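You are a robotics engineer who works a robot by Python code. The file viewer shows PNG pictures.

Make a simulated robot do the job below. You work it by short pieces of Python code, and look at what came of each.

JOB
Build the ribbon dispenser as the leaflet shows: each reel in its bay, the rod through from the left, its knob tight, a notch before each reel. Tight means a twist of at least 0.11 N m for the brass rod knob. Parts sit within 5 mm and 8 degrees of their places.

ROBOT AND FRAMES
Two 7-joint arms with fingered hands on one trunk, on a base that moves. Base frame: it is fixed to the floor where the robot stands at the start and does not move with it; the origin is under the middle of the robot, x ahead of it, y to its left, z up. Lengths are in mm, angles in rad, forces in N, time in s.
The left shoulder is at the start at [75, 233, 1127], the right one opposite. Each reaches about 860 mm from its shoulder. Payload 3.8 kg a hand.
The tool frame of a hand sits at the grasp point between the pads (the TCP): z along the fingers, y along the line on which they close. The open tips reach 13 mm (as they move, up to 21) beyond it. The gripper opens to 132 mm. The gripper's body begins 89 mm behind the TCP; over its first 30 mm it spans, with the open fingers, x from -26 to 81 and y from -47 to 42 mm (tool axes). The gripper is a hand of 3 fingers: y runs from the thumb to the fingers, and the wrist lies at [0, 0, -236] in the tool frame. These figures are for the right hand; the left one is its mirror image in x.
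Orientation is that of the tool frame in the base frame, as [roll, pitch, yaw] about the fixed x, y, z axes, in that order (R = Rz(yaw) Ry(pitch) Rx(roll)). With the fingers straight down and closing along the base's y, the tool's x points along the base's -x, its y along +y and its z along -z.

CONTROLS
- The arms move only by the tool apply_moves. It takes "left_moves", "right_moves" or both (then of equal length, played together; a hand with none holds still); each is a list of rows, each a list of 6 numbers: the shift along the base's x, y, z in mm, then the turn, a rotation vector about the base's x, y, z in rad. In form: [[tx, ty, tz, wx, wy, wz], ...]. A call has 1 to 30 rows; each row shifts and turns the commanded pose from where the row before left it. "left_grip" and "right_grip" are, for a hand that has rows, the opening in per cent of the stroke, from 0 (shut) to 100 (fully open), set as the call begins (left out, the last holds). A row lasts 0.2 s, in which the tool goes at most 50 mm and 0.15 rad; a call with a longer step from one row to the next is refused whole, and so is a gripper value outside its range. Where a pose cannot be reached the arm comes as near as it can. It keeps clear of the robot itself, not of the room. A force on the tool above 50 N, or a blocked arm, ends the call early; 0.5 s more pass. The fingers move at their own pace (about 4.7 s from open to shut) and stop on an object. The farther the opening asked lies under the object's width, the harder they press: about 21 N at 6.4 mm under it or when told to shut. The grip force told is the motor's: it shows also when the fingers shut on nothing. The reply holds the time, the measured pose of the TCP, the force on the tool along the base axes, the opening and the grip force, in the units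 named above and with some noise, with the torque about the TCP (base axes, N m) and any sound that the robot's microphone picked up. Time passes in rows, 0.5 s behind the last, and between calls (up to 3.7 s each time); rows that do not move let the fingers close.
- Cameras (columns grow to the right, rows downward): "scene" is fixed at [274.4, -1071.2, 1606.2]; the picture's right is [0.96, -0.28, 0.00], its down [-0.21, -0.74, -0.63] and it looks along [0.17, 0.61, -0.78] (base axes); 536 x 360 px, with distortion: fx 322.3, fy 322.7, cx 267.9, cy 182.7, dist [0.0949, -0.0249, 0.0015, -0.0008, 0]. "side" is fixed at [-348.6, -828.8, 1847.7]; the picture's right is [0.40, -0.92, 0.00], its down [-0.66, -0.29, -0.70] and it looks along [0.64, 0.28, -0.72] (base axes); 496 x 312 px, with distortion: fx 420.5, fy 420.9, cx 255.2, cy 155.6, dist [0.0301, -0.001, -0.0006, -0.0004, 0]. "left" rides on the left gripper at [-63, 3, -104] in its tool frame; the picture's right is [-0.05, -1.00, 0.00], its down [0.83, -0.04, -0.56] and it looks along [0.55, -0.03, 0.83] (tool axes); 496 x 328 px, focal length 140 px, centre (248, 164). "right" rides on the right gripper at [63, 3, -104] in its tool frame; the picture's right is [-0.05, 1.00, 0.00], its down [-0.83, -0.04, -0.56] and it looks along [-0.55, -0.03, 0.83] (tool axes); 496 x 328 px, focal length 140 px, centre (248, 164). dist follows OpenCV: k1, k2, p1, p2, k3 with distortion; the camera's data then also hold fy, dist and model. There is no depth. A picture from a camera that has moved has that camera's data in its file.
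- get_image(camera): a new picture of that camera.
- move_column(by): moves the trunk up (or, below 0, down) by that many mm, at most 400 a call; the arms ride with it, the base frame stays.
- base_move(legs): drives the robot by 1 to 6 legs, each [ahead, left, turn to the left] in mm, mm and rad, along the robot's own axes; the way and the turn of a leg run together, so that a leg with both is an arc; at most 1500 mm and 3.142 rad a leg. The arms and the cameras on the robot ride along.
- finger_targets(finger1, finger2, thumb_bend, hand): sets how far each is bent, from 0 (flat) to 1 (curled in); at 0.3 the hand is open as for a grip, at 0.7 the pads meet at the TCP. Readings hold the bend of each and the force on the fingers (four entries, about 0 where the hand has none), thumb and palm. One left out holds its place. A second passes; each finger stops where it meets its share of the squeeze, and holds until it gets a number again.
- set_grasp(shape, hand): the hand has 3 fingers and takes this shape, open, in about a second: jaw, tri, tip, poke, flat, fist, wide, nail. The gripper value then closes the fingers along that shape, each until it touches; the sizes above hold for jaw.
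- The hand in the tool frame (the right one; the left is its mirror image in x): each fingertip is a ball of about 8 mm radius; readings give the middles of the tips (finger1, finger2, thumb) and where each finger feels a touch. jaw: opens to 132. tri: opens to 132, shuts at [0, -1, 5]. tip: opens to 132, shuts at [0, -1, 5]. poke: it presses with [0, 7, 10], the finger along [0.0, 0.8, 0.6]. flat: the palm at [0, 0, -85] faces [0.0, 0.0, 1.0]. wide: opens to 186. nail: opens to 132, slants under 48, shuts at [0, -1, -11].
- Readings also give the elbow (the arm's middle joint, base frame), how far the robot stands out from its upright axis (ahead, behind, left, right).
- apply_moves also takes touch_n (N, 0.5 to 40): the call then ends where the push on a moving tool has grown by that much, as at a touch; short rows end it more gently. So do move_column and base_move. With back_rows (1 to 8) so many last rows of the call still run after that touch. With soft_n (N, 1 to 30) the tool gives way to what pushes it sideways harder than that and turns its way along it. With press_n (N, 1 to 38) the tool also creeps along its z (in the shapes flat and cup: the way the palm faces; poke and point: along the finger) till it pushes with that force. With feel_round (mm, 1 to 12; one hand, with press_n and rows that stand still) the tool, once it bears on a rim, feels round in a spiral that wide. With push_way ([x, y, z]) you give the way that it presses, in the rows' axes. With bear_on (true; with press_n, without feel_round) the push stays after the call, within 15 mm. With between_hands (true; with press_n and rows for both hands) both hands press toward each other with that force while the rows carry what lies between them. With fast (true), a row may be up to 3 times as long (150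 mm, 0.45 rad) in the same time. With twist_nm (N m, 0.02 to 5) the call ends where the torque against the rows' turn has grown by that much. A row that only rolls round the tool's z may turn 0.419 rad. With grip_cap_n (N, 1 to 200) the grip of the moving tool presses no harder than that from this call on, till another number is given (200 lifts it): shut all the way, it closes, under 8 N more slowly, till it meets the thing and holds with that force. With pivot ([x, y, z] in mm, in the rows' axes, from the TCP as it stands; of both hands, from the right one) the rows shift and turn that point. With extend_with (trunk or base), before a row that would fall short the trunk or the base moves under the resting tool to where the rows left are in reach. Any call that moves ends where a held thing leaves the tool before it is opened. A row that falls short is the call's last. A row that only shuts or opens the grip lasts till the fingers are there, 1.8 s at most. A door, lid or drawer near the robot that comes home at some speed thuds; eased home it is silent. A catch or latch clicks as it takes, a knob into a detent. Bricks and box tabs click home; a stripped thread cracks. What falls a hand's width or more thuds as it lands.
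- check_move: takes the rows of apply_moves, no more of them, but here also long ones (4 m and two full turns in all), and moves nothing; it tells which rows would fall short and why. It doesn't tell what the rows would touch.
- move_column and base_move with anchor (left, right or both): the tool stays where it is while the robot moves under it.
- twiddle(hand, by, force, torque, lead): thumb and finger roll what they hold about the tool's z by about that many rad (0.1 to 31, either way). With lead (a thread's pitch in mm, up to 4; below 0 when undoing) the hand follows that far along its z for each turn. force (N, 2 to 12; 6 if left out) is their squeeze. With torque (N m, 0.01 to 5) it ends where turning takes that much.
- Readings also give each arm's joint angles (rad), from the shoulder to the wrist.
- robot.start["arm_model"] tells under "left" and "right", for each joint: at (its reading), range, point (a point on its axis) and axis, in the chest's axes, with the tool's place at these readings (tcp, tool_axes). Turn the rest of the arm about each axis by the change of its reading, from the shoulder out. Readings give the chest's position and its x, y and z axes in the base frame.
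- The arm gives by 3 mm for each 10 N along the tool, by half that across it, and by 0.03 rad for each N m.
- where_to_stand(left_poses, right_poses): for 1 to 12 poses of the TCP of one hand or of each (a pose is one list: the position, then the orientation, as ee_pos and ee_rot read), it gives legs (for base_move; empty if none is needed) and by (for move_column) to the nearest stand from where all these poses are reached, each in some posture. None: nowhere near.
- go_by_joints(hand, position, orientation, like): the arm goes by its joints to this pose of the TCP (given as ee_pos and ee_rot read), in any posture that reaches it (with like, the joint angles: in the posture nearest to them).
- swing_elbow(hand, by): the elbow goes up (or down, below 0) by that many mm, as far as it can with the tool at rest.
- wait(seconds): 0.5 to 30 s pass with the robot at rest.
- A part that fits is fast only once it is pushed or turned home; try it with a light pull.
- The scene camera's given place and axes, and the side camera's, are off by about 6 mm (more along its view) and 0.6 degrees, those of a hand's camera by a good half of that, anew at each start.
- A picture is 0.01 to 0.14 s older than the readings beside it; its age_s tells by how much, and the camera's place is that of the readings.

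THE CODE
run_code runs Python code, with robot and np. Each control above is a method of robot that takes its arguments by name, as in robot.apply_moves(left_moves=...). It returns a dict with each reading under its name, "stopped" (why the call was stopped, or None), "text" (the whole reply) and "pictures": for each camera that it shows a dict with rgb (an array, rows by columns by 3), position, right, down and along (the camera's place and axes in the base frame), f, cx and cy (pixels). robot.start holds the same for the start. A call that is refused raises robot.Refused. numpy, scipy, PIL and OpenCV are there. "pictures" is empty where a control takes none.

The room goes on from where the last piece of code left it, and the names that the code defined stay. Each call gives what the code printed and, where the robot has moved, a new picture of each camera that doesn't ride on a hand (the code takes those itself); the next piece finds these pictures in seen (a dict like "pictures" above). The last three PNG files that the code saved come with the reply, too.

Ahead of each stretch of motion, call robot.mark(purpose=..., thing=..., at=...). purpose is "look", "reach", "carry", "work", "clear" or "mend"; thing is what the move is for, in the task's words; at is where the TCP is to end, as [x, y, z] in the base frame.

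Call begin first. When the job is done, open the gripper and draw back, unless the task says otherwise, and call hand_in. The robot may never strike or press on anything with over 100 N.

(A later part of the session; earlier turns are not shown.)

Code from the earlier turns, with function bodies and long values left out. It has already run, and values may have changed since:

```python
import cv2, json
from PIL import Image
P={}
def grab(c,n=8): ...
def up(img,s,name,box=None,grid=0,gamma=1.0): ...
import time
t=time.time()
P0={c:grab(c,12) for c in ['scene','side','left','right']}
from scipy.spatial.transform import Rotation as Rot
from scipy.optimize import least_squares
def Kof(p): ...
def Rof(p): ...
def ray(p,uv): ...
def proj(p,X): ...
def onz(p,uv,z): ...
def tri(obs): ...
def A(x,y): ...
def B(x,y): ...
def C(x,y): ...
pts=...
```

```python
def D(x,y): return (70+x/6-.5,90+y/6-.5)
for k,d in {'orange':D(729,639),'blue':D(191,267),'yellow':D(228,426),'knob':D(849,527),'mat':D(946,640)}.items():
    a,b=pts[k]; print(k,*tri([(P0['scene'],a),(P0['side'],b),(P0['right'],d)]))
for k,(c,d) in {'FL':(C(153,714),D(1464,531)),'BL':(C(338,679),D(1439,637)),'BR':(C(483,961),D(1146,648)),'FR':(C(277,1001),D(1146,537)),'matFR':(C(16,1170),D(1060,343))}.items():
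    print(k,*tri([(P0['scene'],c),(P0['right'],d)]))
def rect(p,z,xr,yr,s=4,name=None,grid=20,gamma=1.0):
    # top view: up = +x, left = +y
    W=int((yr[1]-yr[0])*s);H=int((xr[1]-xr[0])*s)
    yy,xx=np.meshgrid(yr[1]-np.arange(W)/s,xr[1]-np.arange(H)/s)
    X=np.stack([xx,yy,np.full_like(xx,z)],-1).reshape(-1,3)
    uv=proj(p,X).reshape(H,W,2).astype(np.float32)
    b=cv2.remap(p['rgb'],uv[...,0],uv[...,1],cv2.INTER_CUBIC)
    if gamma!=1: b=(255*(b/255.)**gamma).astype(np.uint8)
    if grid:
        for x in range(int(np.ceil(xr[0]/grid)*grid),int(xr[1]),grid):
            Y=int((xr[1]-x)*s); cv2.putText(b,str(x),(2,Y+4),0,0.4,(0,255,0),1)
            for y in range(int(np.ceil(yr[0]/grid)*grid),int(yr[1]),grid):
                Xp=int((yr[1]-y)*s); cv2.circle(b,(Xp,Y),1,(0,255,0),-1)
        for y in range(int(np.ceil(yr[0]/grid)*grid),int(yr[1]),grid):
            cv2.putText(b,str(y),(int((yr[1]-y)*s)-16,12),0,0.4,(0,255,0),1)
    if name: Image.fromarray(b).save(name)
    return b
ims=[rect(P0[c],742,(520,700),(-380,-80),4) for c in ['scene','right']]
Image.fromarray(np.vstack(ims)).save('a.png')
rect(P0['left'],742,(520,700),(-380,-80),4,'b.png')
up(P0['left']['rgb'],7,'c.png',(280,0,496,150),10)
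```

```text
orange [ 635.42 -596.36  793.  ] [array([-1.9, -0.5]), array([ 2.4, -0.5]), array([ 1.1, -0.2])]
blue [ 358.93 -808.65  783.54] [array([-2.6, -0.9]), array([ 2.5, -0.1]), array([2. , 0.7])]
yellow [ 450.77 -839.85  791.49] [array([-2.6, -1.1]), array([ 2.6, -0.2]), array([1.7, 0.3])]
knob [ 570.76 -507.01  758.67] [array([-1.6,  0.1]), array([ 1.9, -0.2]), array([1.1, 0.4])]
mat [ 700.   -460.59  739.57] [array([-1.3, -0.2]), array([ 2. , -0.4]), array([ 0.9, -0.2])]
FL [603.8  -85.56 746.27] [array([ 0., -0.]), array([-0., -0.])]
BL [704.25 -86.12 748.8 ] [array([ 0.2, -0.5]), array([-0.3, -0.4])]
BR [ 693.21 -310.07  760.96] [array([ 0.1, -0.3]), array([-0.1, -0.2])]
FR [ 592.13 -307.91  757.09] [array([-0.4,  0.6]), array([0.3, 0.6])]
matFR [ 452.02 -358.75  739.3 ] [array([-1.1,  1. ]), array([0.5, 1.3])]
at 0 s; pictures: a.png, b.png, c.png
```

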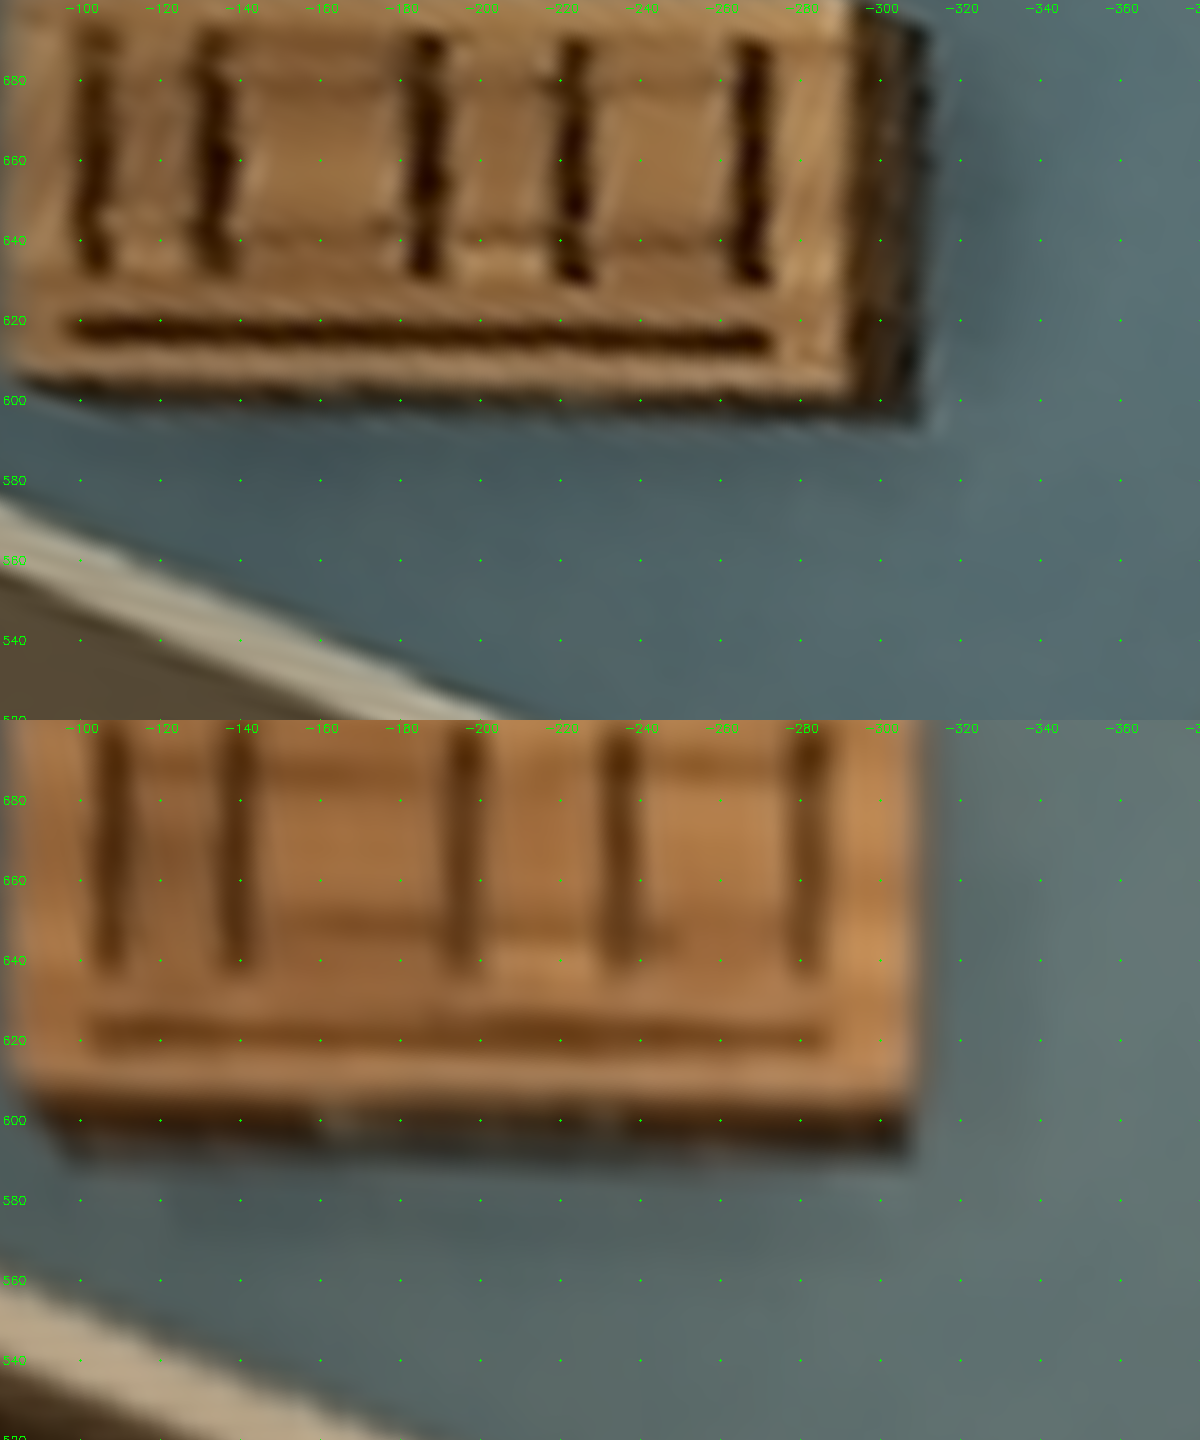

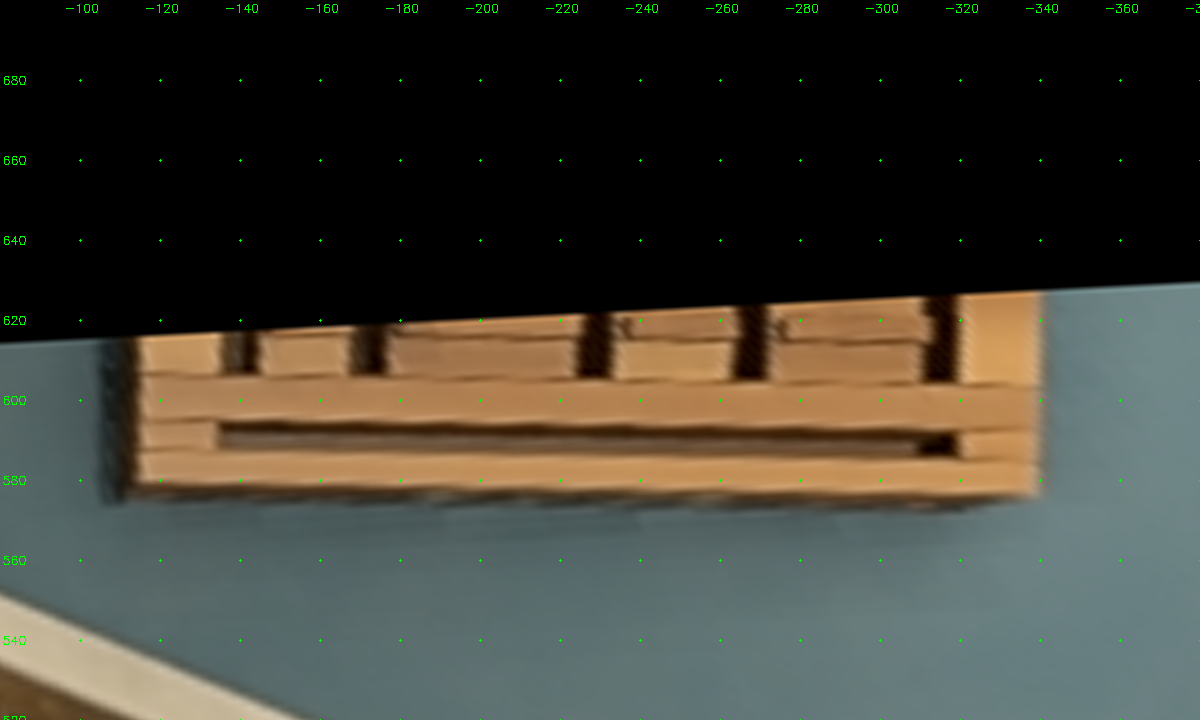

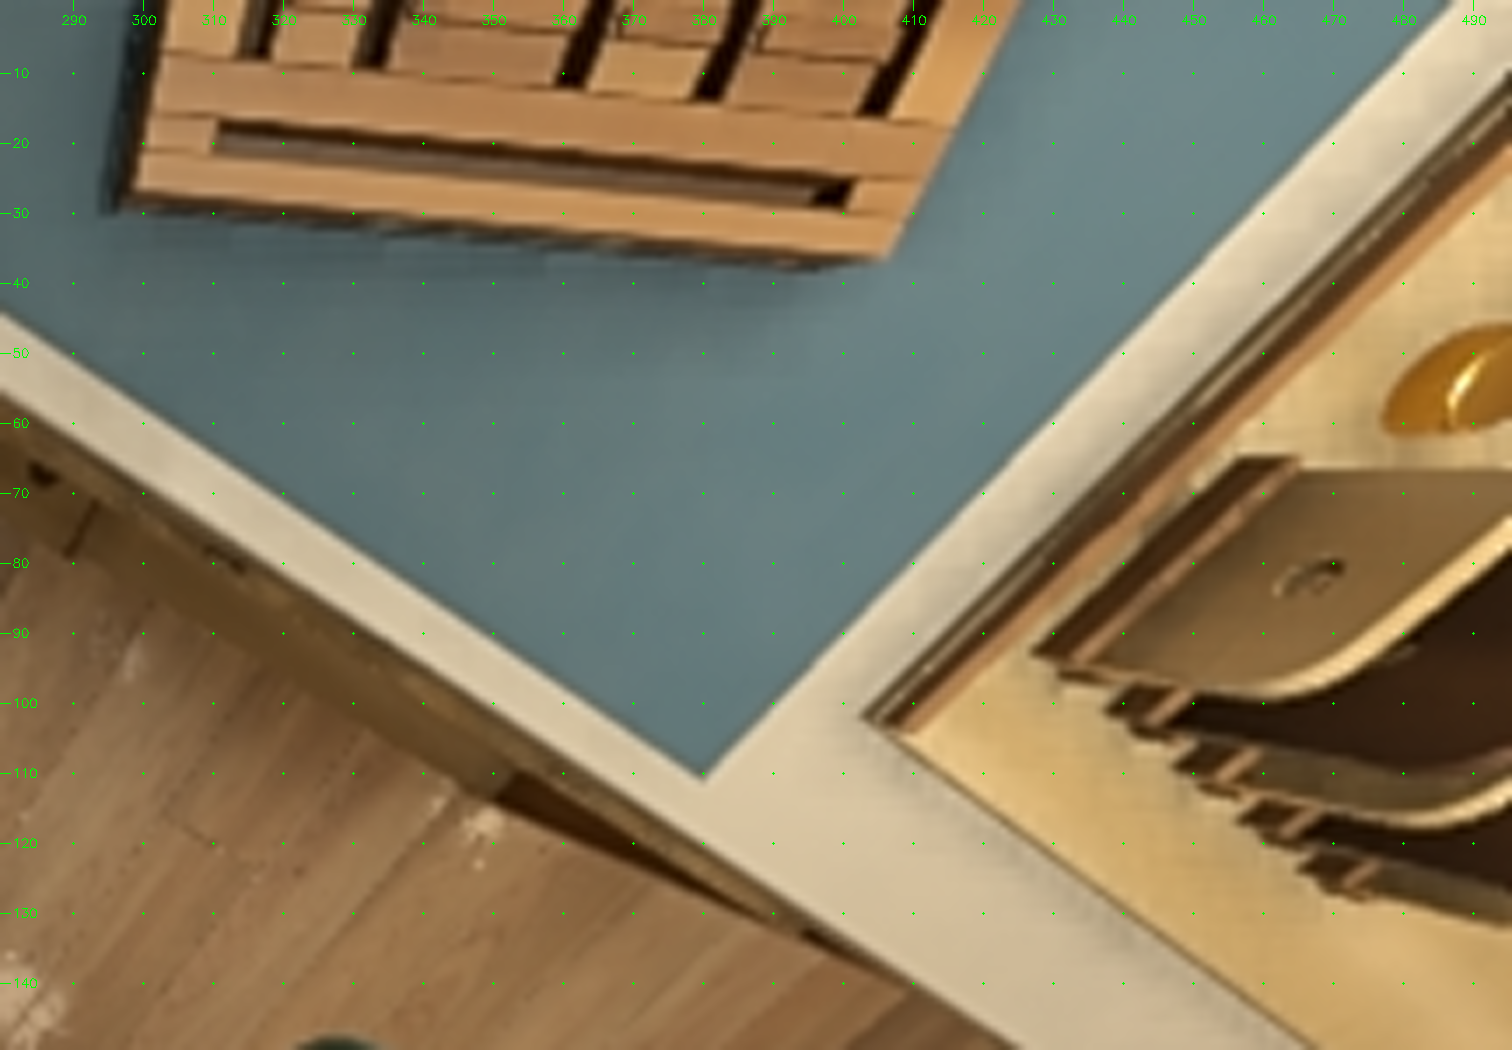

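```python
def E(x,y): return (280+x/7-.5,0+y/7-.5)
V={'scene':('scene',P0['scene']),'side':('side',P0['side']),'l0':('left',P0['left']),'r0':('right',P0['right'])}
OBS={}
def ob(n,v,uv,w=1): OBS.setdefault(n,{})[v]=(np.array(uv,float),w)
for k,(a,b) in pts.items():
    if k in('rodtip',): continue
    ob(k,'scene',a);ob(k,'side',b)
for k,d in {'orange':D(729,639),'blue':D(191,267),'yellow':D(228,426),'knob':D(849,527),'mat':D(946,640),'trayBL':D(870,722),'trayFR':D(80,120)}.items(): ob(k,'r0',d)
for k,(c,d) in {'FL':(C(153,714),D(1464,531)),'BL':(C(338,679),D(1439,637)),'BR':(C(483,961),D(1146,648)),'FR':(C(277,1001),D(1146,537)),'matFR':(C(16,1170),D(1060,343))}.items():
    ob(k,'scene',c);ob(k,'r0',d)
ob('FL','l0',E(134,191));ob('FR','l0',E(888,258));ob('matFR','l0',E(705,781))
ob('BR','side',B(52,45))
ob('matFL','scene',C(122,566)); ob('matFL','l0',(658/3-.5,12/3-.5))
ob('leafTR','scene',C(1211,664));ob('leafTR','side',(185+1018/9-.5,10+502/9-.5)); ob('leafTR','r0',(495-(165+109.4-.5),327-(25+17.3-.5)))
ob('leafTL','scene',C(1076,61));ob('leafTL','side',(185+301/9-.5,10+109/9-.5))
ob('tabFR','scene',A(41,1183)); ob('tabFR','r0',(217/3-.5,259/3-.5))
CAMS=['scene','side','left','right']
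CORR={c:np.zeros(6) for c in CAMS}
def fix(p,cam,corr=None):
    c=CORR[cam] if corr is None else corr
    R=Rof(p); q=dict(p); q['position']=np.array(p['position'],float)+R@c[:3]
    R2=R@Rot.from_rotvec(c[3:]).as_matrix(); q['right'],q['down'],q['along']=R2.T; return q
def fproj(p,X):
    c=(X-p['position'])@np.array([p['right'],p['down'],p['along']]).T
    x,y=c[...,0]/c[...,2],c[...,1]/c[...,2]
    if 'dist' in p:
        k1,k2,p1,p2,k3=p['dist'];r2=x*x+y*y;g=1+k1*r2+k2*r2*r2
        x,y=x*g+2*p1*x*y+p2*(r2+2*x*x),y*g+p1*(r2+2*y*y)+2*p2*x*y
    return np.stack([p['f']*x+p['cx'],p.get('fy',p['f'])*y+p['cy']],-1)
SAMEZ=[['FL','FR','BL','BR'],['mat','matFR','matFL'],['trayBL','trayBR','trayFR'],['hole2','hole3','hole4','hole5']]
def BA(verbose=True):
    names=[n for n in OBS if len(OBS[n])>1]
    X0=[tri([(fix(V[v][1],V[v][0]),uv) for v,(uv,w) in OBS[n].items()])[0] for n in names]
    x0=np.concatenate([CORR[c]*[1,1,1,500,500,500] for c in CAMS]+X0)
    def un(x): return {c:x[6*i:6*i+6]/[1,1,1,500,500,500] for i,c in enumerate(CAMS)},dict(zip(names,x[24:].reshape(-1,3)))
    def f(x):
        co,X=un(x); F={v:fix(p,c,co[c]) for v,(c,p) in V.items()}
        r=[]
        for n in names:
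            for v,(uv,w) in OBS[n].items(): r+=list((fproj(F[v],X[n])-uv)*w/0.35)
        for c in CAMS:
            k=1 if c in('scene','side') else .55
            r+=list(co[c]/(k*np.array([4,4,7,.007,.007,.007])))
        for g in SAMEZ:
            z=np.array([X[n][2] for n in g if n in X]); r+=list((z-z.mean())/.3)
        r.append((X['tabFR'][2]+2-X['mat'][2])/1.5)
        return np.array(r)
    s=least_squares(f,x0,loss='soft_l1',f_scale=2); co,X=un(s.x); CORR.update(co)
    F={v:fix(p,c) for v,(c,p) in V.items()}
    if verbose:
        for c in CAMS: print(c,co[c][:3],np.degrees(co[c][3:]))
        for n in names: print(n,X[n].round(1),{v:tuple((fproj(F[v],X[n])-uv).round(1).tolist()) for v,(uv,w) in OBS[n].items()})
    return X
X=BA()
```

```text
scene [-3.59 -2.68  0.12] [ 0.23 -0.78 -0.25]
side [ 1.4  -0.36 -6.58] [ 0.09 -0.04 -0.02]
left [ 1.19 -0.44 -1.22] [ 0.03  0.15 -0.04]
right [ 0.81 -0.39  3.41] [ 0.06 -0.09  0.12]
orange [ 622.5 -592.5  804.3] {'scene': (-0.0, -0.0), 'side': (0.0, 0.1), 'r0': (0.1, 0.1)}
purple [ 451.7 -702.8  783.6] {'scene': (-0.0, 0.0), 'side': (-0.0, -0.0)}
blue [ 353.5 -804.1  788.6] {'scene': (0.1, -0.1), 'side': (0.0, 0.2), 'r0': (-0.1, -0.0)}
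yellow [ 444.6 -834.7  796.8] {'scene': (0.0, -0.1), 'side': (0.0, 0.2), 'r0': (-0.0, 0.1)}
knob [ 556.8 -505.   773.6] {'scene': (-0.0, 0.1), 'side': (-0.3, 0.2), 'r0': (-0.0, 0.4)}
rodhead [ 615.2 -743.2  785.6] {'scene': (-0.0, 0.0), 'side': (-0.0, -0.0)}
trayBL [ 752.3 -527.   773.3] {'scene': (-0.0, 0.2), 'side': (-0.1, 0.1), 'r0': (0.2, 0.3)}
trayBR [ 576.5 -949.7  773.3] {'scene': (0.0, -0.0), 'side': (-0.0, 0.1)}
trayFR [ 281.8 -826.3  773.3] {'scene': (-0.1, 0.1), 'side': (0.2, -0.7), 'r0': (0.1, -0.4)}
mat [ 680.2 -460.5  758.8] {'scene': (-0.1, -0.2), 'side': (0.0, 0.1), 'r0': (-0.2, 0.4)}
hole5 [ 438.9 -620.   810.9] {'scene': (0.3, 0.0), 'side': (-0.2, 0.3)}
hole4 [ 454.2 -580.9  810.9] {'scene': (0.0, -0.1), 'side': (0.1, 0.1)}
hole3 [ 468.  -541.3  810.8] {'scene': (-0.2, 0.1), 'side': (0.1, -0.3)}
hole2 [ 486.7 -503.4  810.8] {'scene': (-0.1, -0.1), 'side': (0.1, -0.0)}
barL [ 599.6 -500.2  806.5] {'scene': (-0.0, 0.1), 'side': (-0.0, -0.1)}
FL [ 573.3 -106.6  779.9] {'scene': (0.0, 0.0), 'r0': (-0.0, -0.2), 'l0': (-0.0, -0.0)}
BL [ 670.4 -104.9  779.9] {'scene': (0.0, -0.2), 'r0': (-0.1, -0.1)}
BR [ 668.5 -311.7  779.9] {'scene': (0.2, -0.1), 'r0': (-0.0, -0.5), 'side': (0.0, -0.0)}
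FR [ 570.9 -310.6  779.8] {'scene': (0.2, -0.0), 'r0': (0.1, 0.5), 'l0': (0.0, 0.2)}
matFR [ 435.7 -358.1  758.8] {'scene': (-0.3, 0.2), 'r0': (0.2, -0.2), 'l0': (0.1, -0.3)}
matFL [599.9  38.8 758.8] {'scene': (0.1, 0.0), 'l0': (-0.0, 0.0)}
leafTR [ 841.2 -470.5 1026.2] {'scene': (-0.1, -0.1), 'side': (0.0, -0.3), 'r0': (-0.2, -0.3)}
leafTL [1005.2  -77.7 1022.2] {'scene': (-0.0, 0.1), 'side': (-0.0, -0.1)}
tabFR [ 223.4 -832.   756.9] {'scene': (-0.0, 0.0), 'r0': (0.0, 0.0)}
at 0 s; pictures: none, as the robot has not moved
```

```python
def FV(v): return fix(V[v][1],V[v][0])
ims=[rect(FV(c),780,(560,680),(-330,-90),5,grid=10) for c in ['scene','l0']]
Image.fromarray(np.vstack(ims)).save('a.png')
up(P0['scene']['rgb'],8,'b.png',(140,0,270,135),10,gamma=.7)
up(P0['side']['rgb'],8,'c.png',(60,5,210,150),10,gamma=.7)
```

```text
at 0 s; pictures: a.png, b.png, c.png
```

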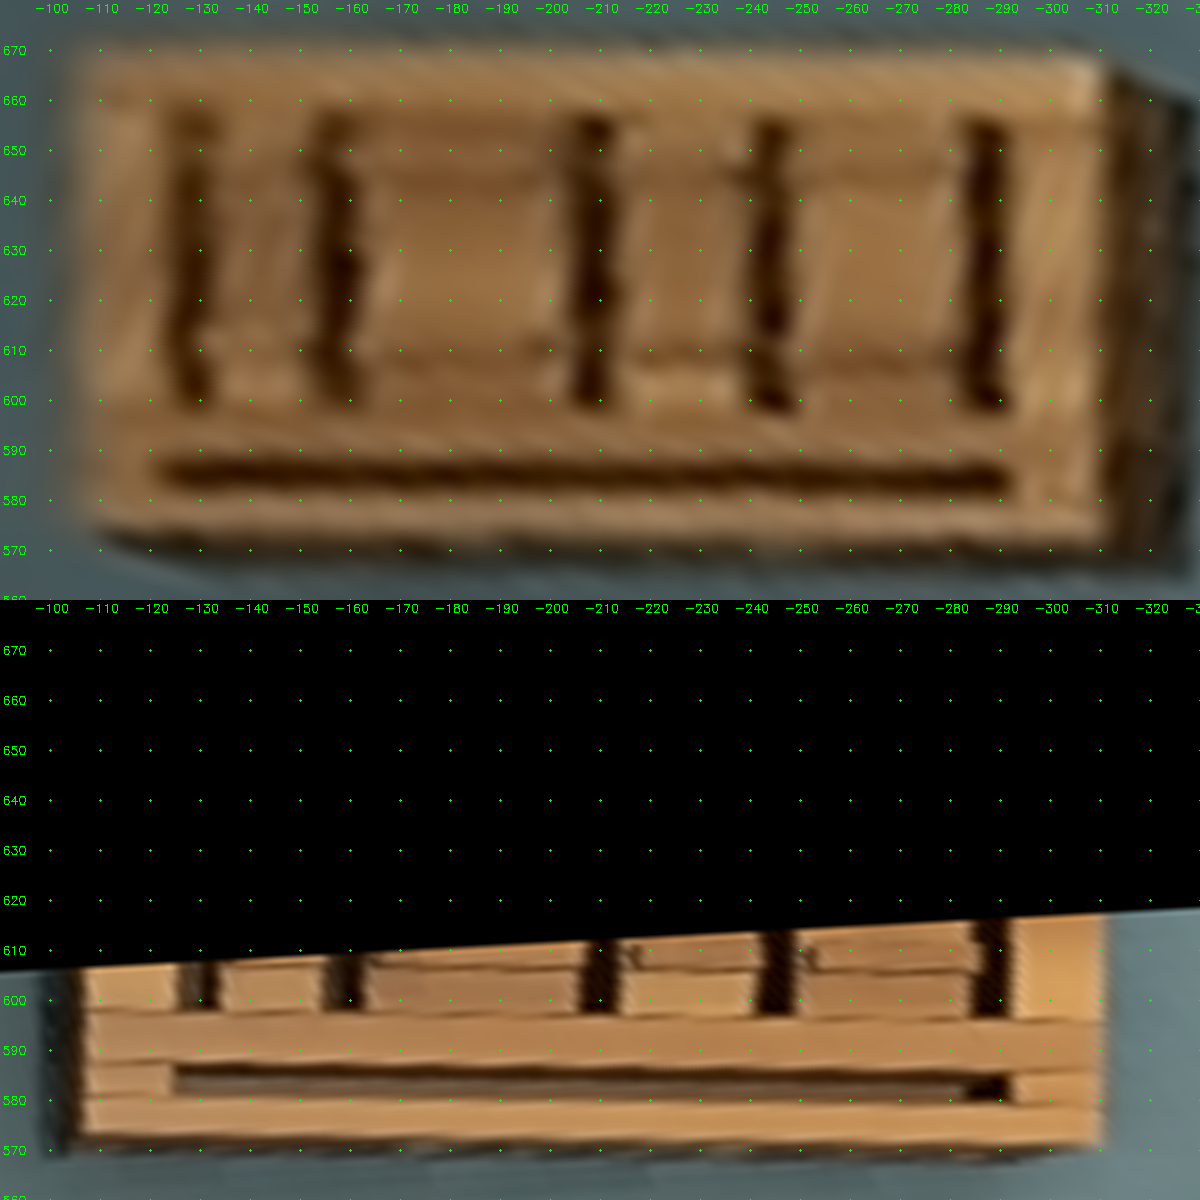

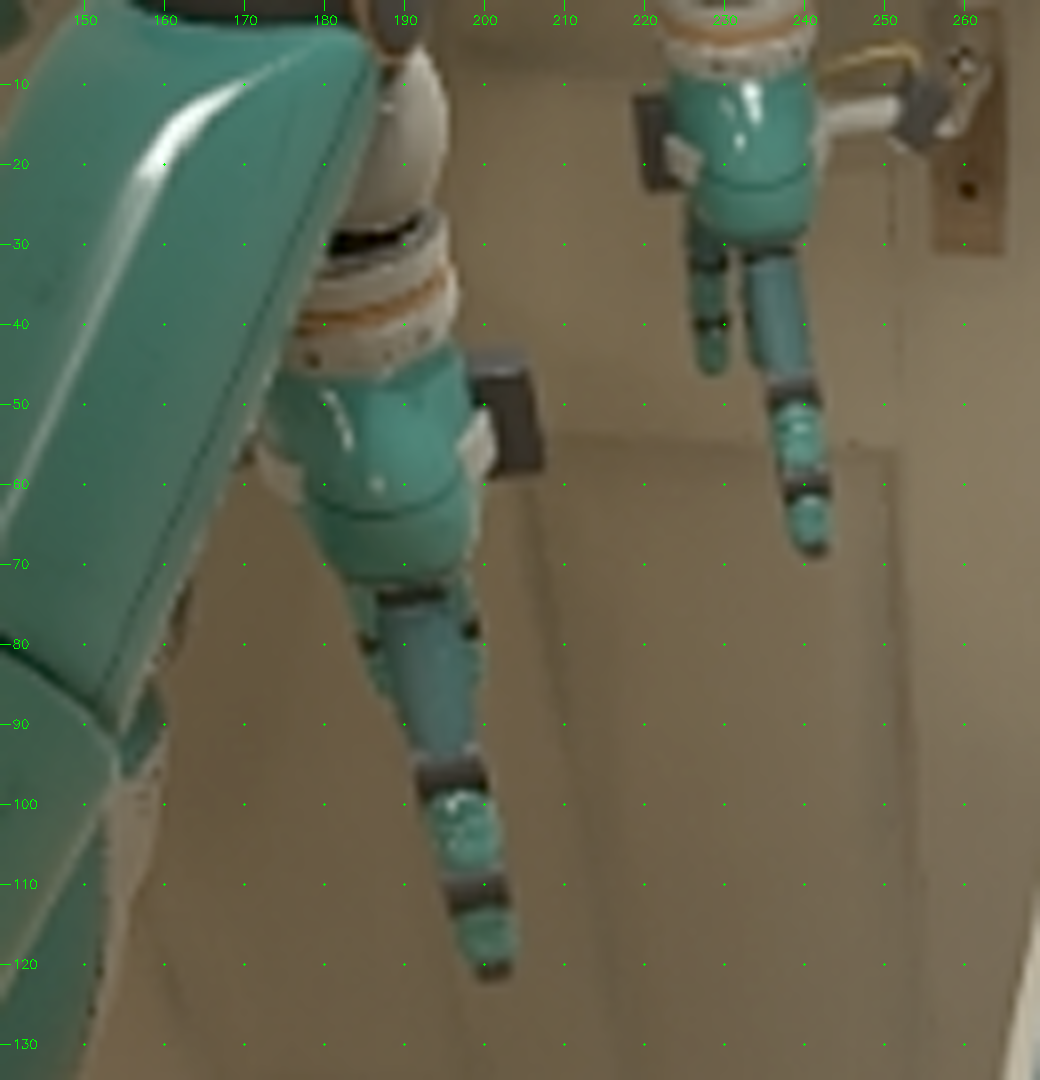

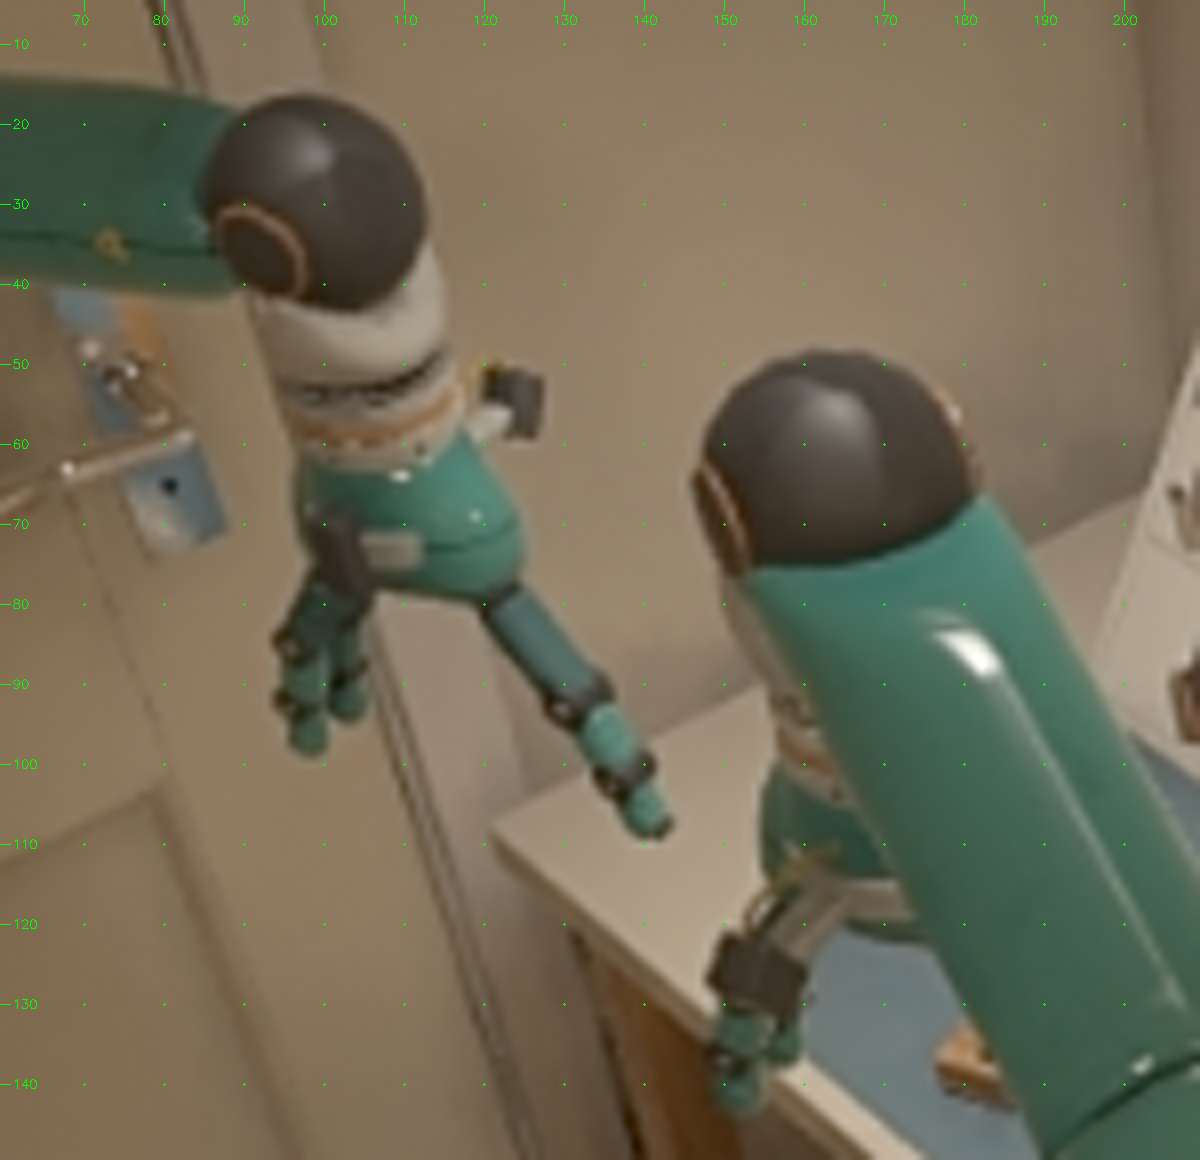

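```python
AM=robot.start['arm_model']
def rv(v): return Rot.from_rotvec(v).as_matrix()
def Rz(a): return rv([0,0,a])
def rod_(a,t):
    K=np.array([[0,-a[2],a[1]],[a[2],0,-a[0]],[-a[1],a[0],0]]); return np.eye(3)+np.sin(t)*K+(1-np.cos(t))*K@K
MM={h:dict(at=np.array(AM[h]['at']),rg=np.array(AM[h]['range']),pt=np.array(AM[h]['point']),ax=np.array(AM[h]['axis'])/np.linalg.norm(AM[h]['axis'],axis=1)[:,None],tcp=np.array(AM[h]['tcp']),R=np.array(AM[h]['tool_axes']).T) for h in('left','right')}
def FK(h,q,ch):
    m=MM[h];R=ch[1].copy();t=ch[0].copy();ps=[];axs=[]
    for i in range(7):
        p=R@m['pt'][i]+t;ps.append(p);axs.append(R@m['ax'][i])
        R=R@rod_(m['ax'][i],q[i]-m['at'][i]);t=p-R@m['pt'][i]
    return R@m['tcp']+t,R@m['R'],np.array(ps),np.array(axs)
def IK(h,p,R,ch,q0,it=60):
    m=MM[h];q=np.array(q0,float);mid=m['rg'].mean(1);hw=(m['rg'][:,1]-m['rg'][:,0])/2
    for k in range(it):
        t,Rr,ps,axs=FK(h,q,ch)
        e=np.r_[(p-t)/300,Rot.from_matrix(R@Rr.T).as_rotvec()]
        J=np.vstack([np.cross(axs,t-ps).T/300,axs.T])
        Ji=J.T@np.linalg.inv(J@J.T+1e-3*np.eye(6))
        u=(q-mid)/hw
        dq=Ji@e+((np.eye(7)-Ji@J)@(-0.3*u**7/hw) if k<it-10 else 0)
        n=np.abs(dq).max(); q=np.clip(q+dq*min(1,.25/max(n,1e-9)),m['rg'][:,0]+.03,m['rg'][:,1]-.03)
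    t,Rr,ps,axs=FK(h,q,ch)
    return q,np.linalg.norm(p-t),np.linalg.norm(Rot.from_matrix(R@Rr.T).as_rotvec()),ps
CH0=(np.array(robot.start['chest position']),np.array(robot.start['chest axes']).T)
def chest(x,y,th,dz=0): return (Rz(th)@CH0[0]+[x,y,dz],Rz(th)@CH0[1])
def axes(z,y):
    z=np.array(z,float);z/=np.linalg.norm(z);y=np.array(y,float);y=y-z*(y@z);y/=np.linalg.norm(y);return np.array([np.cross(y,z),y,z]).T
def eul(R): return Rot.from_matrix(R).as_euler('xyz')
def Rm(e): return Rot.from_euler('xyz',e).as_matrix()
d2r=np.pi/180
TH=-22.5*d2r; nT=np.array([np.cos(TH),np.sin(TH),0]); tT=np.array([-np.sin(TH),np.cos(TH),0]); UP=np.array([0,0,1.])
DOWN=axes([0,0,-1],[0,1,0])
def tilt(head,t,camtop=True):
    d=np.array([np.cos(head*d2r),np.sin(head*d2r),0]); z=d*np.sin(t*d2r)-UP*np.cos(t*d2r); x=d*np.cos(t*d2r)+UP*np.sin(t*d2r)
    if not camtop: x=-x
    return np.array([x,np.cross(z,x),z]).T
def chain(h,poses,ch,q,quiet=False):
    p0,R0,_,_=FK(h,q,ch);out=[]
    for n,p,R in poses:
        p=np.array(p,float);w=Rot.from_matrix(R@R0.T).as_rotvec();worst=0
        for s in np.linspace(0,1,7)[1:]:
            q,e,er,ps=IK(h,p0+(p-p0)*s,rv(w*s)@R0,ch,q,25);worst=max(worst,e+er*300)
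        p0,R0=p,R
        if not quiet: print('%-10s'%n,q,'err %.0f worst %.0f'%(e+er*300,worst),'elb',ps[3].round(0))
        out.append(worst)
    return q,out
qR=np.array(robot.start['right_joint angles']);qL=np.array(robot.start['left_joint angles'])
print(FK('right',qR,CH0)[0])
for st in [(140,-190,TH),(170,-150,-.25),(110,-280,TH)]:
    ch=chest(*st);print(st,'edge dist',525-nT[:2]@st[:2])
    chain('right',[('pl2',[487,-503,840],Rz(TH)@DOWN),('slotL',[627,-129,850],DOWN),('slotLup',[627,-129,930],DOWN),('pl5',[439,-620,830],Rz(TH)@DOWN),
     ('purple',[452,-703,780],tilt(-100,55)),('place',[627,-144,810],tilt(-90,-35)),('orange',[622,-592,785],tilt(-60,55)),('yellow',[445,-835,785],tilt(-80,50)),('blue',[353,-804,785],tilt(-90,50)),
     ('rod',[600,-775,790],Rz(TH)@rv([0,-.5,0])@DOWN),('rodin',[627,40,810],rv([0,-.6,0])@DOWN),('knob',[557,-505,780],tilt(-90,-20)),('knobon',[627,-310,810],tilt(-90,-80))],ch,qR)
```

```text
[ 274.74 -341.85 1100.2 ]
(140, -190, -0.39269908169872414) edge dist 322.9470132990528
pl2        [-1.02  2.54  1.28  1.89 -1.39  1.11  2.75] err 97 worst 97 elb [ 233. -697. 1207.]
slotL      [-0.91  2.54  1.49  1.8  -1.42  1.18  2.97] err 678 worst 678 elb [ 231. -687. 1234.]
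slotLup    [-0.77  2.54  1.53  1.71 -1.22  1.2   2.97] err 675 worst 676 elb [ 225. -678. 1260.]
pl5        [-0.85  2.45  0.93  1.9  -1.3   0.97  2.42] err 0 worst 550 elb [ 202. -704. 1229.]
purple     [-1.12  2.54  1.03  1.76 -2.01  1.64  1.26] err 260 worst 260 elb [ 229. -705. 1181.]
place      [-1.12  2.54  1.44  1.72 -1.19  0.6   0.98] err 583 worst 583 elb [ 233. -701. 1191.]
orange     [-1.12  2.54  1.14  1.83 -2.42  1.59  0.97] err 447 worst 537 elb [ 231. -704. 1184.]
yellow     [-1.12  2.54  0.82  1.74 -2.36  1.16  0.88] err 27 worst 366 elb [ 226. -708. 1177.]
blue       [-1.04  2.52  0.66  2.01 -2.33  1.31  1.15] err 0 worst 15 elb [ 219. -709. 1190.]
rod        [-1.12  2.54  0.96  1.3  -1.43  0.46  2.22] err 78 worst 78 elb [ 228. -706. 1180.]
rodin      [-1.07  2.54  1.73  2.23 -1.86  1.77  2.97] err 836 worst 836 elb [ 233. -696. 1210.]
knob       [-1.12  2.54  1.19  1.46 -0.89  0.89  0.17] err 204 worst 795 elb [ 231. -703. 1185.]
knobon     [-1.12  2.54  0.97  1.26  0.63  1.16 -0.92] err 498 worst 498 elb [ 228. -706. 1180.]
(170, -150, -0.25) edge dist 310.5379646183178
pl2        [-0.69  2.43  0.81  2.1  -1.34  0.93  2.72] err 0 worst 0 elb [ 291. -648. 1250.]
slotL      [-0.96  2.54  1.47  1.8  -1.41  1.19  2.97] err 531 worst 531 elb [ 333. -633. 1223.]
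slotLup    [-0.82  2.54  1.51  1.73 -1.22  1.25  2.94] err 514 worst 528 elb [ 326. -624. 1251.]
pl5        [-0.59  2.09  0.61  2.05 -1.4   1.    2.37] err 0 worst 378 elb [ 195. -694. 1223.]
purple     [-1.12  2.54  0.84  1.88 -2.05  1.53  1.31] err 81 worst 81 elb [ 329. -650. 1177.]
place      [-1.12  2.54  1.36  1.74 -1.09  0.56  0.86] err 408 worst 408 elb [ 335. -643. 1189.]
orange     [-1.12  2.54  1.01  1.88 -2.45  1.48  0.99] err 237 worst 354 elb [ 331. -648. 1181.]
yellow     [-0.95  2.38  0.41  1.86 -2.46  1.02  1.05] err 0 worst 161 elb [ 278. -674. 1203.]
blue       [-0.85  2.29  0.28  2.11 -2.47  1.2   1.24] err 0 worst 0 elb [ 250. -683. 1211.]
rod        [-0.94  2.42  0.53  1.45 -1.22  0.26  2.09] err 0 worst 0 elb [ 291. -666. 1206.]
rodin      [-1.06  2.54  1.5   2.43  1.25 -1.98  1.81] err 1179 worst 1179 elb [ 335. -638. 1205.]
knob       [-1.12  2.51  1.07  1.61  2.27 -0.83 -2.97] err 31 worst 998 elb [ 325. -652. 1183.]
knobon     [-1.12  2.54  1.82  1.85  2.83 -0.71 -2.97] err 450 worst 450 elb [ 334. -640. 1202.]
(110, -280, -0.39269908169872414) edge dist 316.2218903615333
pl2        [-1.05  2.54  1.4   1.88 -1.43  1.17  2.97] err 245 worst 245 elb [ 204. -787. 1204.]
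slotL      [-0.84  2.54  1.48  1.79 -1.42  1.16  2.97] err 777 worst 777 elb [ 198. -773. 1247.]
slotLup    [-0.69  2.54  1.49  1.69 -1.2   1.12  2.97] err 780 worst 780 elb [ 189. -762. 1274.]
pl5        [-1.    2.54  1.2   1.92 -1.4   1.06  2.7 ] err 50 worst 663 elb [ 202. -787. 1209.]
purple     [-1.12  2.54  1.14  1.79 -1.88  1.78  1.44] err 389 worst 389 elb [ 201. -794. 1184.]
place      [-1.12  2.54  1.48  1.75 -1.42  0.59  1.31] err 724 worst 724 elb [ 204. -790. 1193.]
orange     [-1.12  2.54  1.23  1.88 -2.28  1.81  1.16] err 621 worst 678 elb [ 202. -793. 1186.]
yellow     [-1.12  2.54  0.97  1.83 -2.3   1.38  0.97] err 134 worst 529 elb [ 198. -796. 1180.]
blue       [-1.12  2.54  0.93  2.07 -2.23  1.55  1.24] err 88 worst 124 elb [ 198. -797. 1179.]
rod        [-1.12  2.54  1.1   1.45 -1.79  0.61  2.64] err 146 worst 146 elb [ 200. -794. 1183.]
rodin      [-0.98  2.54  1.72  2.19 -1.81  1.73  2.97] err 914 worst 914 elb [ 202. -780. 1227.]
knob       [-1.12  2.54  1.28  1.53 -1.02  0.85  0.45] err 312 worst 899 elb [ 202. -792. 1187.]
knobon     [-1.12  2.54  1.07  1.36  0.67  0.96 -0.93] err 581 worst 581 elb [ 200. -795. 1182.]
at 0 s; pictures: none, as the robot has not moved
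```

```python
def IK(h,p,R,ch,q0,it=60,bias=1.0):
    m=MM[h];q=np.array(q0,float);mid=m['rg'].mean(1);hw=(m['rg'][:,1]-m['rg'][:,0])/2
    for k in range(it):
        t,Rr,ps,axs=FK(h,q,ch)
        e=np.r_[(p-t)/300,Rot.from_matrix(R@Rr.T).as_rotvec()]
        J=np.vstack([np.cross(axs,t-ps).T/300,axs.T])
        Ji=J.T@np.linalg.inv(J@J.T+1e-3*np.eye(6))
        u=(q-mid)/hw; g=-0.5*u**7/hw; g[1]-=.15*bias*(q[1]-.7); g[0]-=.1*bias*(q[0]-1.2)
        dq=Ji@e+((np.eye(7)-Ji@J)@g if k<it-8 else 0)
        n=np.abs(dq).max(); q=np.clip(q+dq*min(1,.25/max(n,1e-9)),m['rg'][:,0]+.03,m['rg'][:,1]-.03)
    t,Rr,ps,axs=FK(h,q,ch)
    return q,np.linalg.norm(p-t),np.linalg.norm(Rot.from_matrix(R@Rr.T).as_rotvec()),ps
qs=np.array([1.2,1.,.8,1.8,-1,1.6,2.3])
for st in [(140,-190,TH),(170,-150,-.2),(150,-200,0)]:
    ch=chest(*st);print(st,'edge dist',525-nT[:2]@st[:2])
    q=IK('right',np.array([487,-503,900.]),Rz(TH)@DOWN,ch,qs,100)[0]
    chain('right',[('pl2',[487,-503,840],Rz(TH)@DOWN),('slotL',[627,-129,850],DOWN),('slotLup',[627,-129,930],DOWN),('pl5',[439,-620,830],Rz(TH)@DOWN),
     ('purple',[452,-703,780],tilt(-100,55)),('place',[627,-144,810],tilt(-90,-35)),('orange',[622,-592,785],tilt(-60,55)),('yellow',[445,-835,785],tilt(-80,50)),('blue',[353,-804,785],tilt(-90,50)),
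     ('rod',[600,-775,790],Rz(TH)@rv([0,-.5,0])@DOWN),('rodin',[627,40,810],rv([0,-.6,0])@DOWN),('knob',[557,-505,780],tilt(-90,20)),('knobon',[627,-310,810],tilt(-90,-70))],ch,q)
```

```text
(140, -190, -0.39269908169872414) edge dist 322.9470132990528
pl2        [ 1.44  1.04 -0.99  2.03 -1.73  1.66  2.84] err 0 worst 0 elb [ 275. -713. 1055.]
slotL      [ 2.03 -0.13 -1.3   0.82 -1.61  1.52  2.54] err 0 worst 0 elb [ 434. -357. 1102.]
slotLup    [ 2.2  -0.07 -1.29  0.82 -1.46  1.59  2.54] err 0 worst 0 elb [ 433. -357. 1157.]
pl5        [ 1.17  1.34 -0.79  2.04 -1.7   1.58  2.52] err 0 worst 0 elb [ 171. -753. 1069.]
purple     [ 1.84  0.92 -2.    1.83 -2.09  1.75  1.25] err 0 worst 0 elb [ 336. -676. 1116.]
place      [ 1.62  0.21 -1.13  1.21 -1.57  1.14  0.8 ] err 0 worst 0 elb [ 418. -493. 1006.]
orange     [ 1.81  0.7  -1.85  1.71 -2.5   1.61  0.77] err 0 worst 0 elb [ 380. -625. 1088.]
yellow     [ 1.48  1.39 -1.61  1.9  -2.58  1.43  0.65] err 0 worst 0 elb [ 186. -753. 1106.]
blue       [ 1.39  1.49 -1.61  2.15 -2.56  1.63  0.88] err 0 worst 0 elb [ 151. -759. 1111.]
rod        [ 1.01  1.05 -0.5   1.49 -2.22  1.22  2.06] err 0 worst 0 elb [ 197. -723.  982.]
rodin      [ 2.   -0.37 -1.4   0.7  -2.28  1.27  2.97] err 189 worst 189 elb [ 405. -289. 1071.]
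knob       [ 1.73  0.76 -1.49  1.71 -1.9   1.6   0.98] err 0 worst 0 elb [ 367. -641. 1081.]
knobon     [ 1.29  0.5  -0.87  1.06 -0.93  1.25 -0.  ] err 0 worst 0 elb [ 339. -597.  940.]
(170, -150, -0.2) edge dist 310.5379646183178
pl2        [ 0.91  1.35 -0.5   2.26 -1.72  1.69  2.81] err 0 worst 0 elb [ 269. -705. 1046.]
slotL      [ 1.84  0.31 -1.24  1.44 -1.71  1.61  2.87] err 0 worst 21 elb [ 518. -408. 1080.]
slotLup    [ 2.05  0.38 -1.27  1.44 -1.49  1.61  2.87] err 0 worst 0 elb [ 520. -408. 1153.]
pl5        [ 0.87  1.9  -0.81  2.18 -1.5   1.12  2.41] err 0 worst 20 elb [ 183. -709. 1193.]
purple     [ 1.63  1.34 -1.92  2.06 -2.25  1.77  1.28] err 0 worst 0 elb [ 346. -683. 1118.]
place      [ 1.4   0.58 -1.    1.67 -1.69  1.17  1.02] err 0 worst 0 elb [ 459. -526.  978.]
orange     [ 1.7   1.09 -1.86  2.01 -2.59  1.66  0.88] err 0 worst 0 elb [ 413. -636. 1100.]
yellow     [ 1.17  1.75 -1.52  2.01 -2.64  1.25  0.76] err 0 worst 0 elb [ 212. -718. 1149.]
blue       [ 1.09  1.85 -1.57  2.23 -2.64  1.4   1.01] err 0 worst 0 elb [ 187. -716. 1168.]
rod        [ 1.    1.66 -1.03  1.64 -1.83  0.69  2.24] err 0 worst 0 elb [ 226. -719. 1127.]
rodin      [ 1.56 -0.26 -1.15  1.24 -2.78  1.67  2.97] err 5 worst 5 elb [ 449. -254.  972.]
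knob       [ 1.54  1.16 -1.39  2.02 -1.95  1.61  1.06] err 0 worst 0 elb [ 387. -656. 1086.]
knobon     [ 0.93  0.79 -0.56  1.43 -1.02  1.25  0.11] err 0 worst 0 elb [ 339. -609.  912.]
(150, -200, 0) edge dist 309.881383650289
pl2        [ 0.62  1.33 -0.19  2.38 -1.73  1.77  2.97] err 5 worst 5 elb [ 310. -738. 1022.]
slotL      [ 1.77  0.39 -1.16  1.44 -1.76  1.66  2.96] err 0 worst 55 elb [ 544. -416. 1066.]
slotLup    [ 2.02  0.48 -1.27  1.44 -1.49  1.61  2.97] err 0 worst 1 elb [ 548. -417. 1152.]
pl5        [ 1.1   2.13 -1.21  2.37 -1.52  0.93  2.57] err 0 worst 66 elb [ 225. -733. 1243.]
purple     [ 1.55  1.45 -1.91  2.19 -2.17  1.81  1.47] err 0 worst 0 elb [ 396. -710. 1121.]
place      [ 1.33  0.68 -0.94  1.73 -1.78  1.15  1.16] err 0 worst 0 elb [ 494. -545.  972.]
orange     [ 1.7   1.17 -1.93  2.11 -2.51  1.74  1.06] err 0 worst 0 elb [ 468. -649. 1110.]
yellow     [ 1.09  1.9  -1.62  2.19 -2.65  1.3   1.01] err 0 worst 0 elb [ 267. -751. 1180.]
blue       [ 1.01  1.95 -1.69  2.39 -2.66  1.44  1.27] err 0 worst 0 elb [ 254. -750. 1189.]
rod        [ 1.16  1.92 -1.44  1.86 -2.    0.5   2.64] err 0 worst 0 elb [ 267. -748. 1190.]
rodin      [ 1.57 -0.23 -1.04  1.11 -2.83  1.67  2.97] err 9 worst 23 elb [ 453. -255.  975.]
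knob       [ 1.47  1.28 -1.36  2.13 -1.91  1.62  1.24] err 0 worst 0 elb [ 434. -682. 1091.]
knobon     [ 0.71  0.81 -0.32  1.6  -1.15  1.18  0.23] err 0 worst 0 elb [ 349. -641.  890.]
at 0 s; pictures: none, as the robot has not moved
```

```python
def ab(p): return np.array([nT@p-525,tT@p,p[2]]).round(0)
sc,sd=FV('scene'),FV('side')
x,e=tri([(sc,(140+969/8-.5,190/8-.5)),(sd,(60+171/8-.5,5+487/8-.5))]);print('keyhole',x,ab(x),e)
x,e=tri([(sc,C(127,380)),(sd,(60+492/8-.5,5+825/8-.5))]);print('table FL',x,ab(x),e)
x,e=tri([(sc,(171,206)),(FV('l0'),(773/3,477/3)),(FV('r0'),(930/3,60/3))]);print('knee',x,e)
x,e=tri([(sc,(195,245)),(FV('l0'),(763/3,386/3)),(FV('r0'),(850/3,147/3))]);print('toe',x,e)
print(ab(X['leafTR']),ab(X['leafTL']),ab(X['mat']),ab(X['matFL']))
# side views of the plates
def plane(p,o,u,v,ur,vr,s=8,grid=10,gamma=1.0):
    W=int((ur[1]-ur[0])*s);H=int((vr[1]-vr[0])*s)
    uu,vv=np.meshgrid(ur[0]+np.arange(W)/s,vr[1]-np.arange(H)/s)
    Xw=np.array(o,float)+uu[...,None]*np.array(u,float)+vv[...,None]*np.array(v,float)
    uv=fproj(p,Xw).astype(np.float32)
    b=cv2.remap(p['rgb'],uv[...,0],uv[...,1],cv2.INTER_CUBIC)
    if gamma!=1: b=(255*(b/255.)**gamma).astype(np.uint8)
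    if grid:
        for x in range(int(np.ceil(vr[0]/grid)*grid),int(vr[1]),grid):
            Y=int(round((vr[1]-x)*s)); cv2.putText(b,str(x),(2,Y+4),0,0.4,(0,255,0),1)
            for y in range(int(np.ceil(ur[0]/grid)*grid),int(ur[1]),grid):
                cv2.circle(b,(int(round((y-ur[0])*s)),Y),1,(0,255,0),-1)
        for y in range(int(np.ceil(ur[0]/grid)*grid),int(ur[1]),grid):
            cv2.putText(b,str(y),(int((y-ur[0])*s)-12,12),0,0.4,(0,255,0),1)
    return b
def sv(b,n): Image.fromarray(b).save(n)
o=X['hole5']*[1,1,0]
sv(np.vstack([np.hstack([plane(p,o+tT*k,nT,UP,(-45,45),(750,870),6,gamma=.7) for p in (sc,sd)]) for k in(0,42)]),'a.png')
up(P0['scene']['rgb'],3,'b.png',gamma=.7)
```

```text
keyhole [607.76 290.25 963.18] [-75. 501. 963.] [array([-0.1,  0.3]), array([-0.1, -0.3])]
table FL [648.2  197.84 762.86] [ -2. 431. 763.] [array([-0. ,  0.1]), array([-0. , -0.1])]
knee [ 57.61 -96.   390.49] [array([-1.6, -2.7]), array([-1.1, -0.8]), array([-4.8,  0.9])]
toe [102.38 -96.93 -20.7 ] [array([ 0.3, -0.4]), array([ 0.2, -0.4]), array([ 0., -1.])]
[ 432. -113. 1026.] [ 433.  313. 1022.] [ 280. -165.  759.] [ 14. 265. 759.]
at 0 s; pictures: a.png, b.png
```

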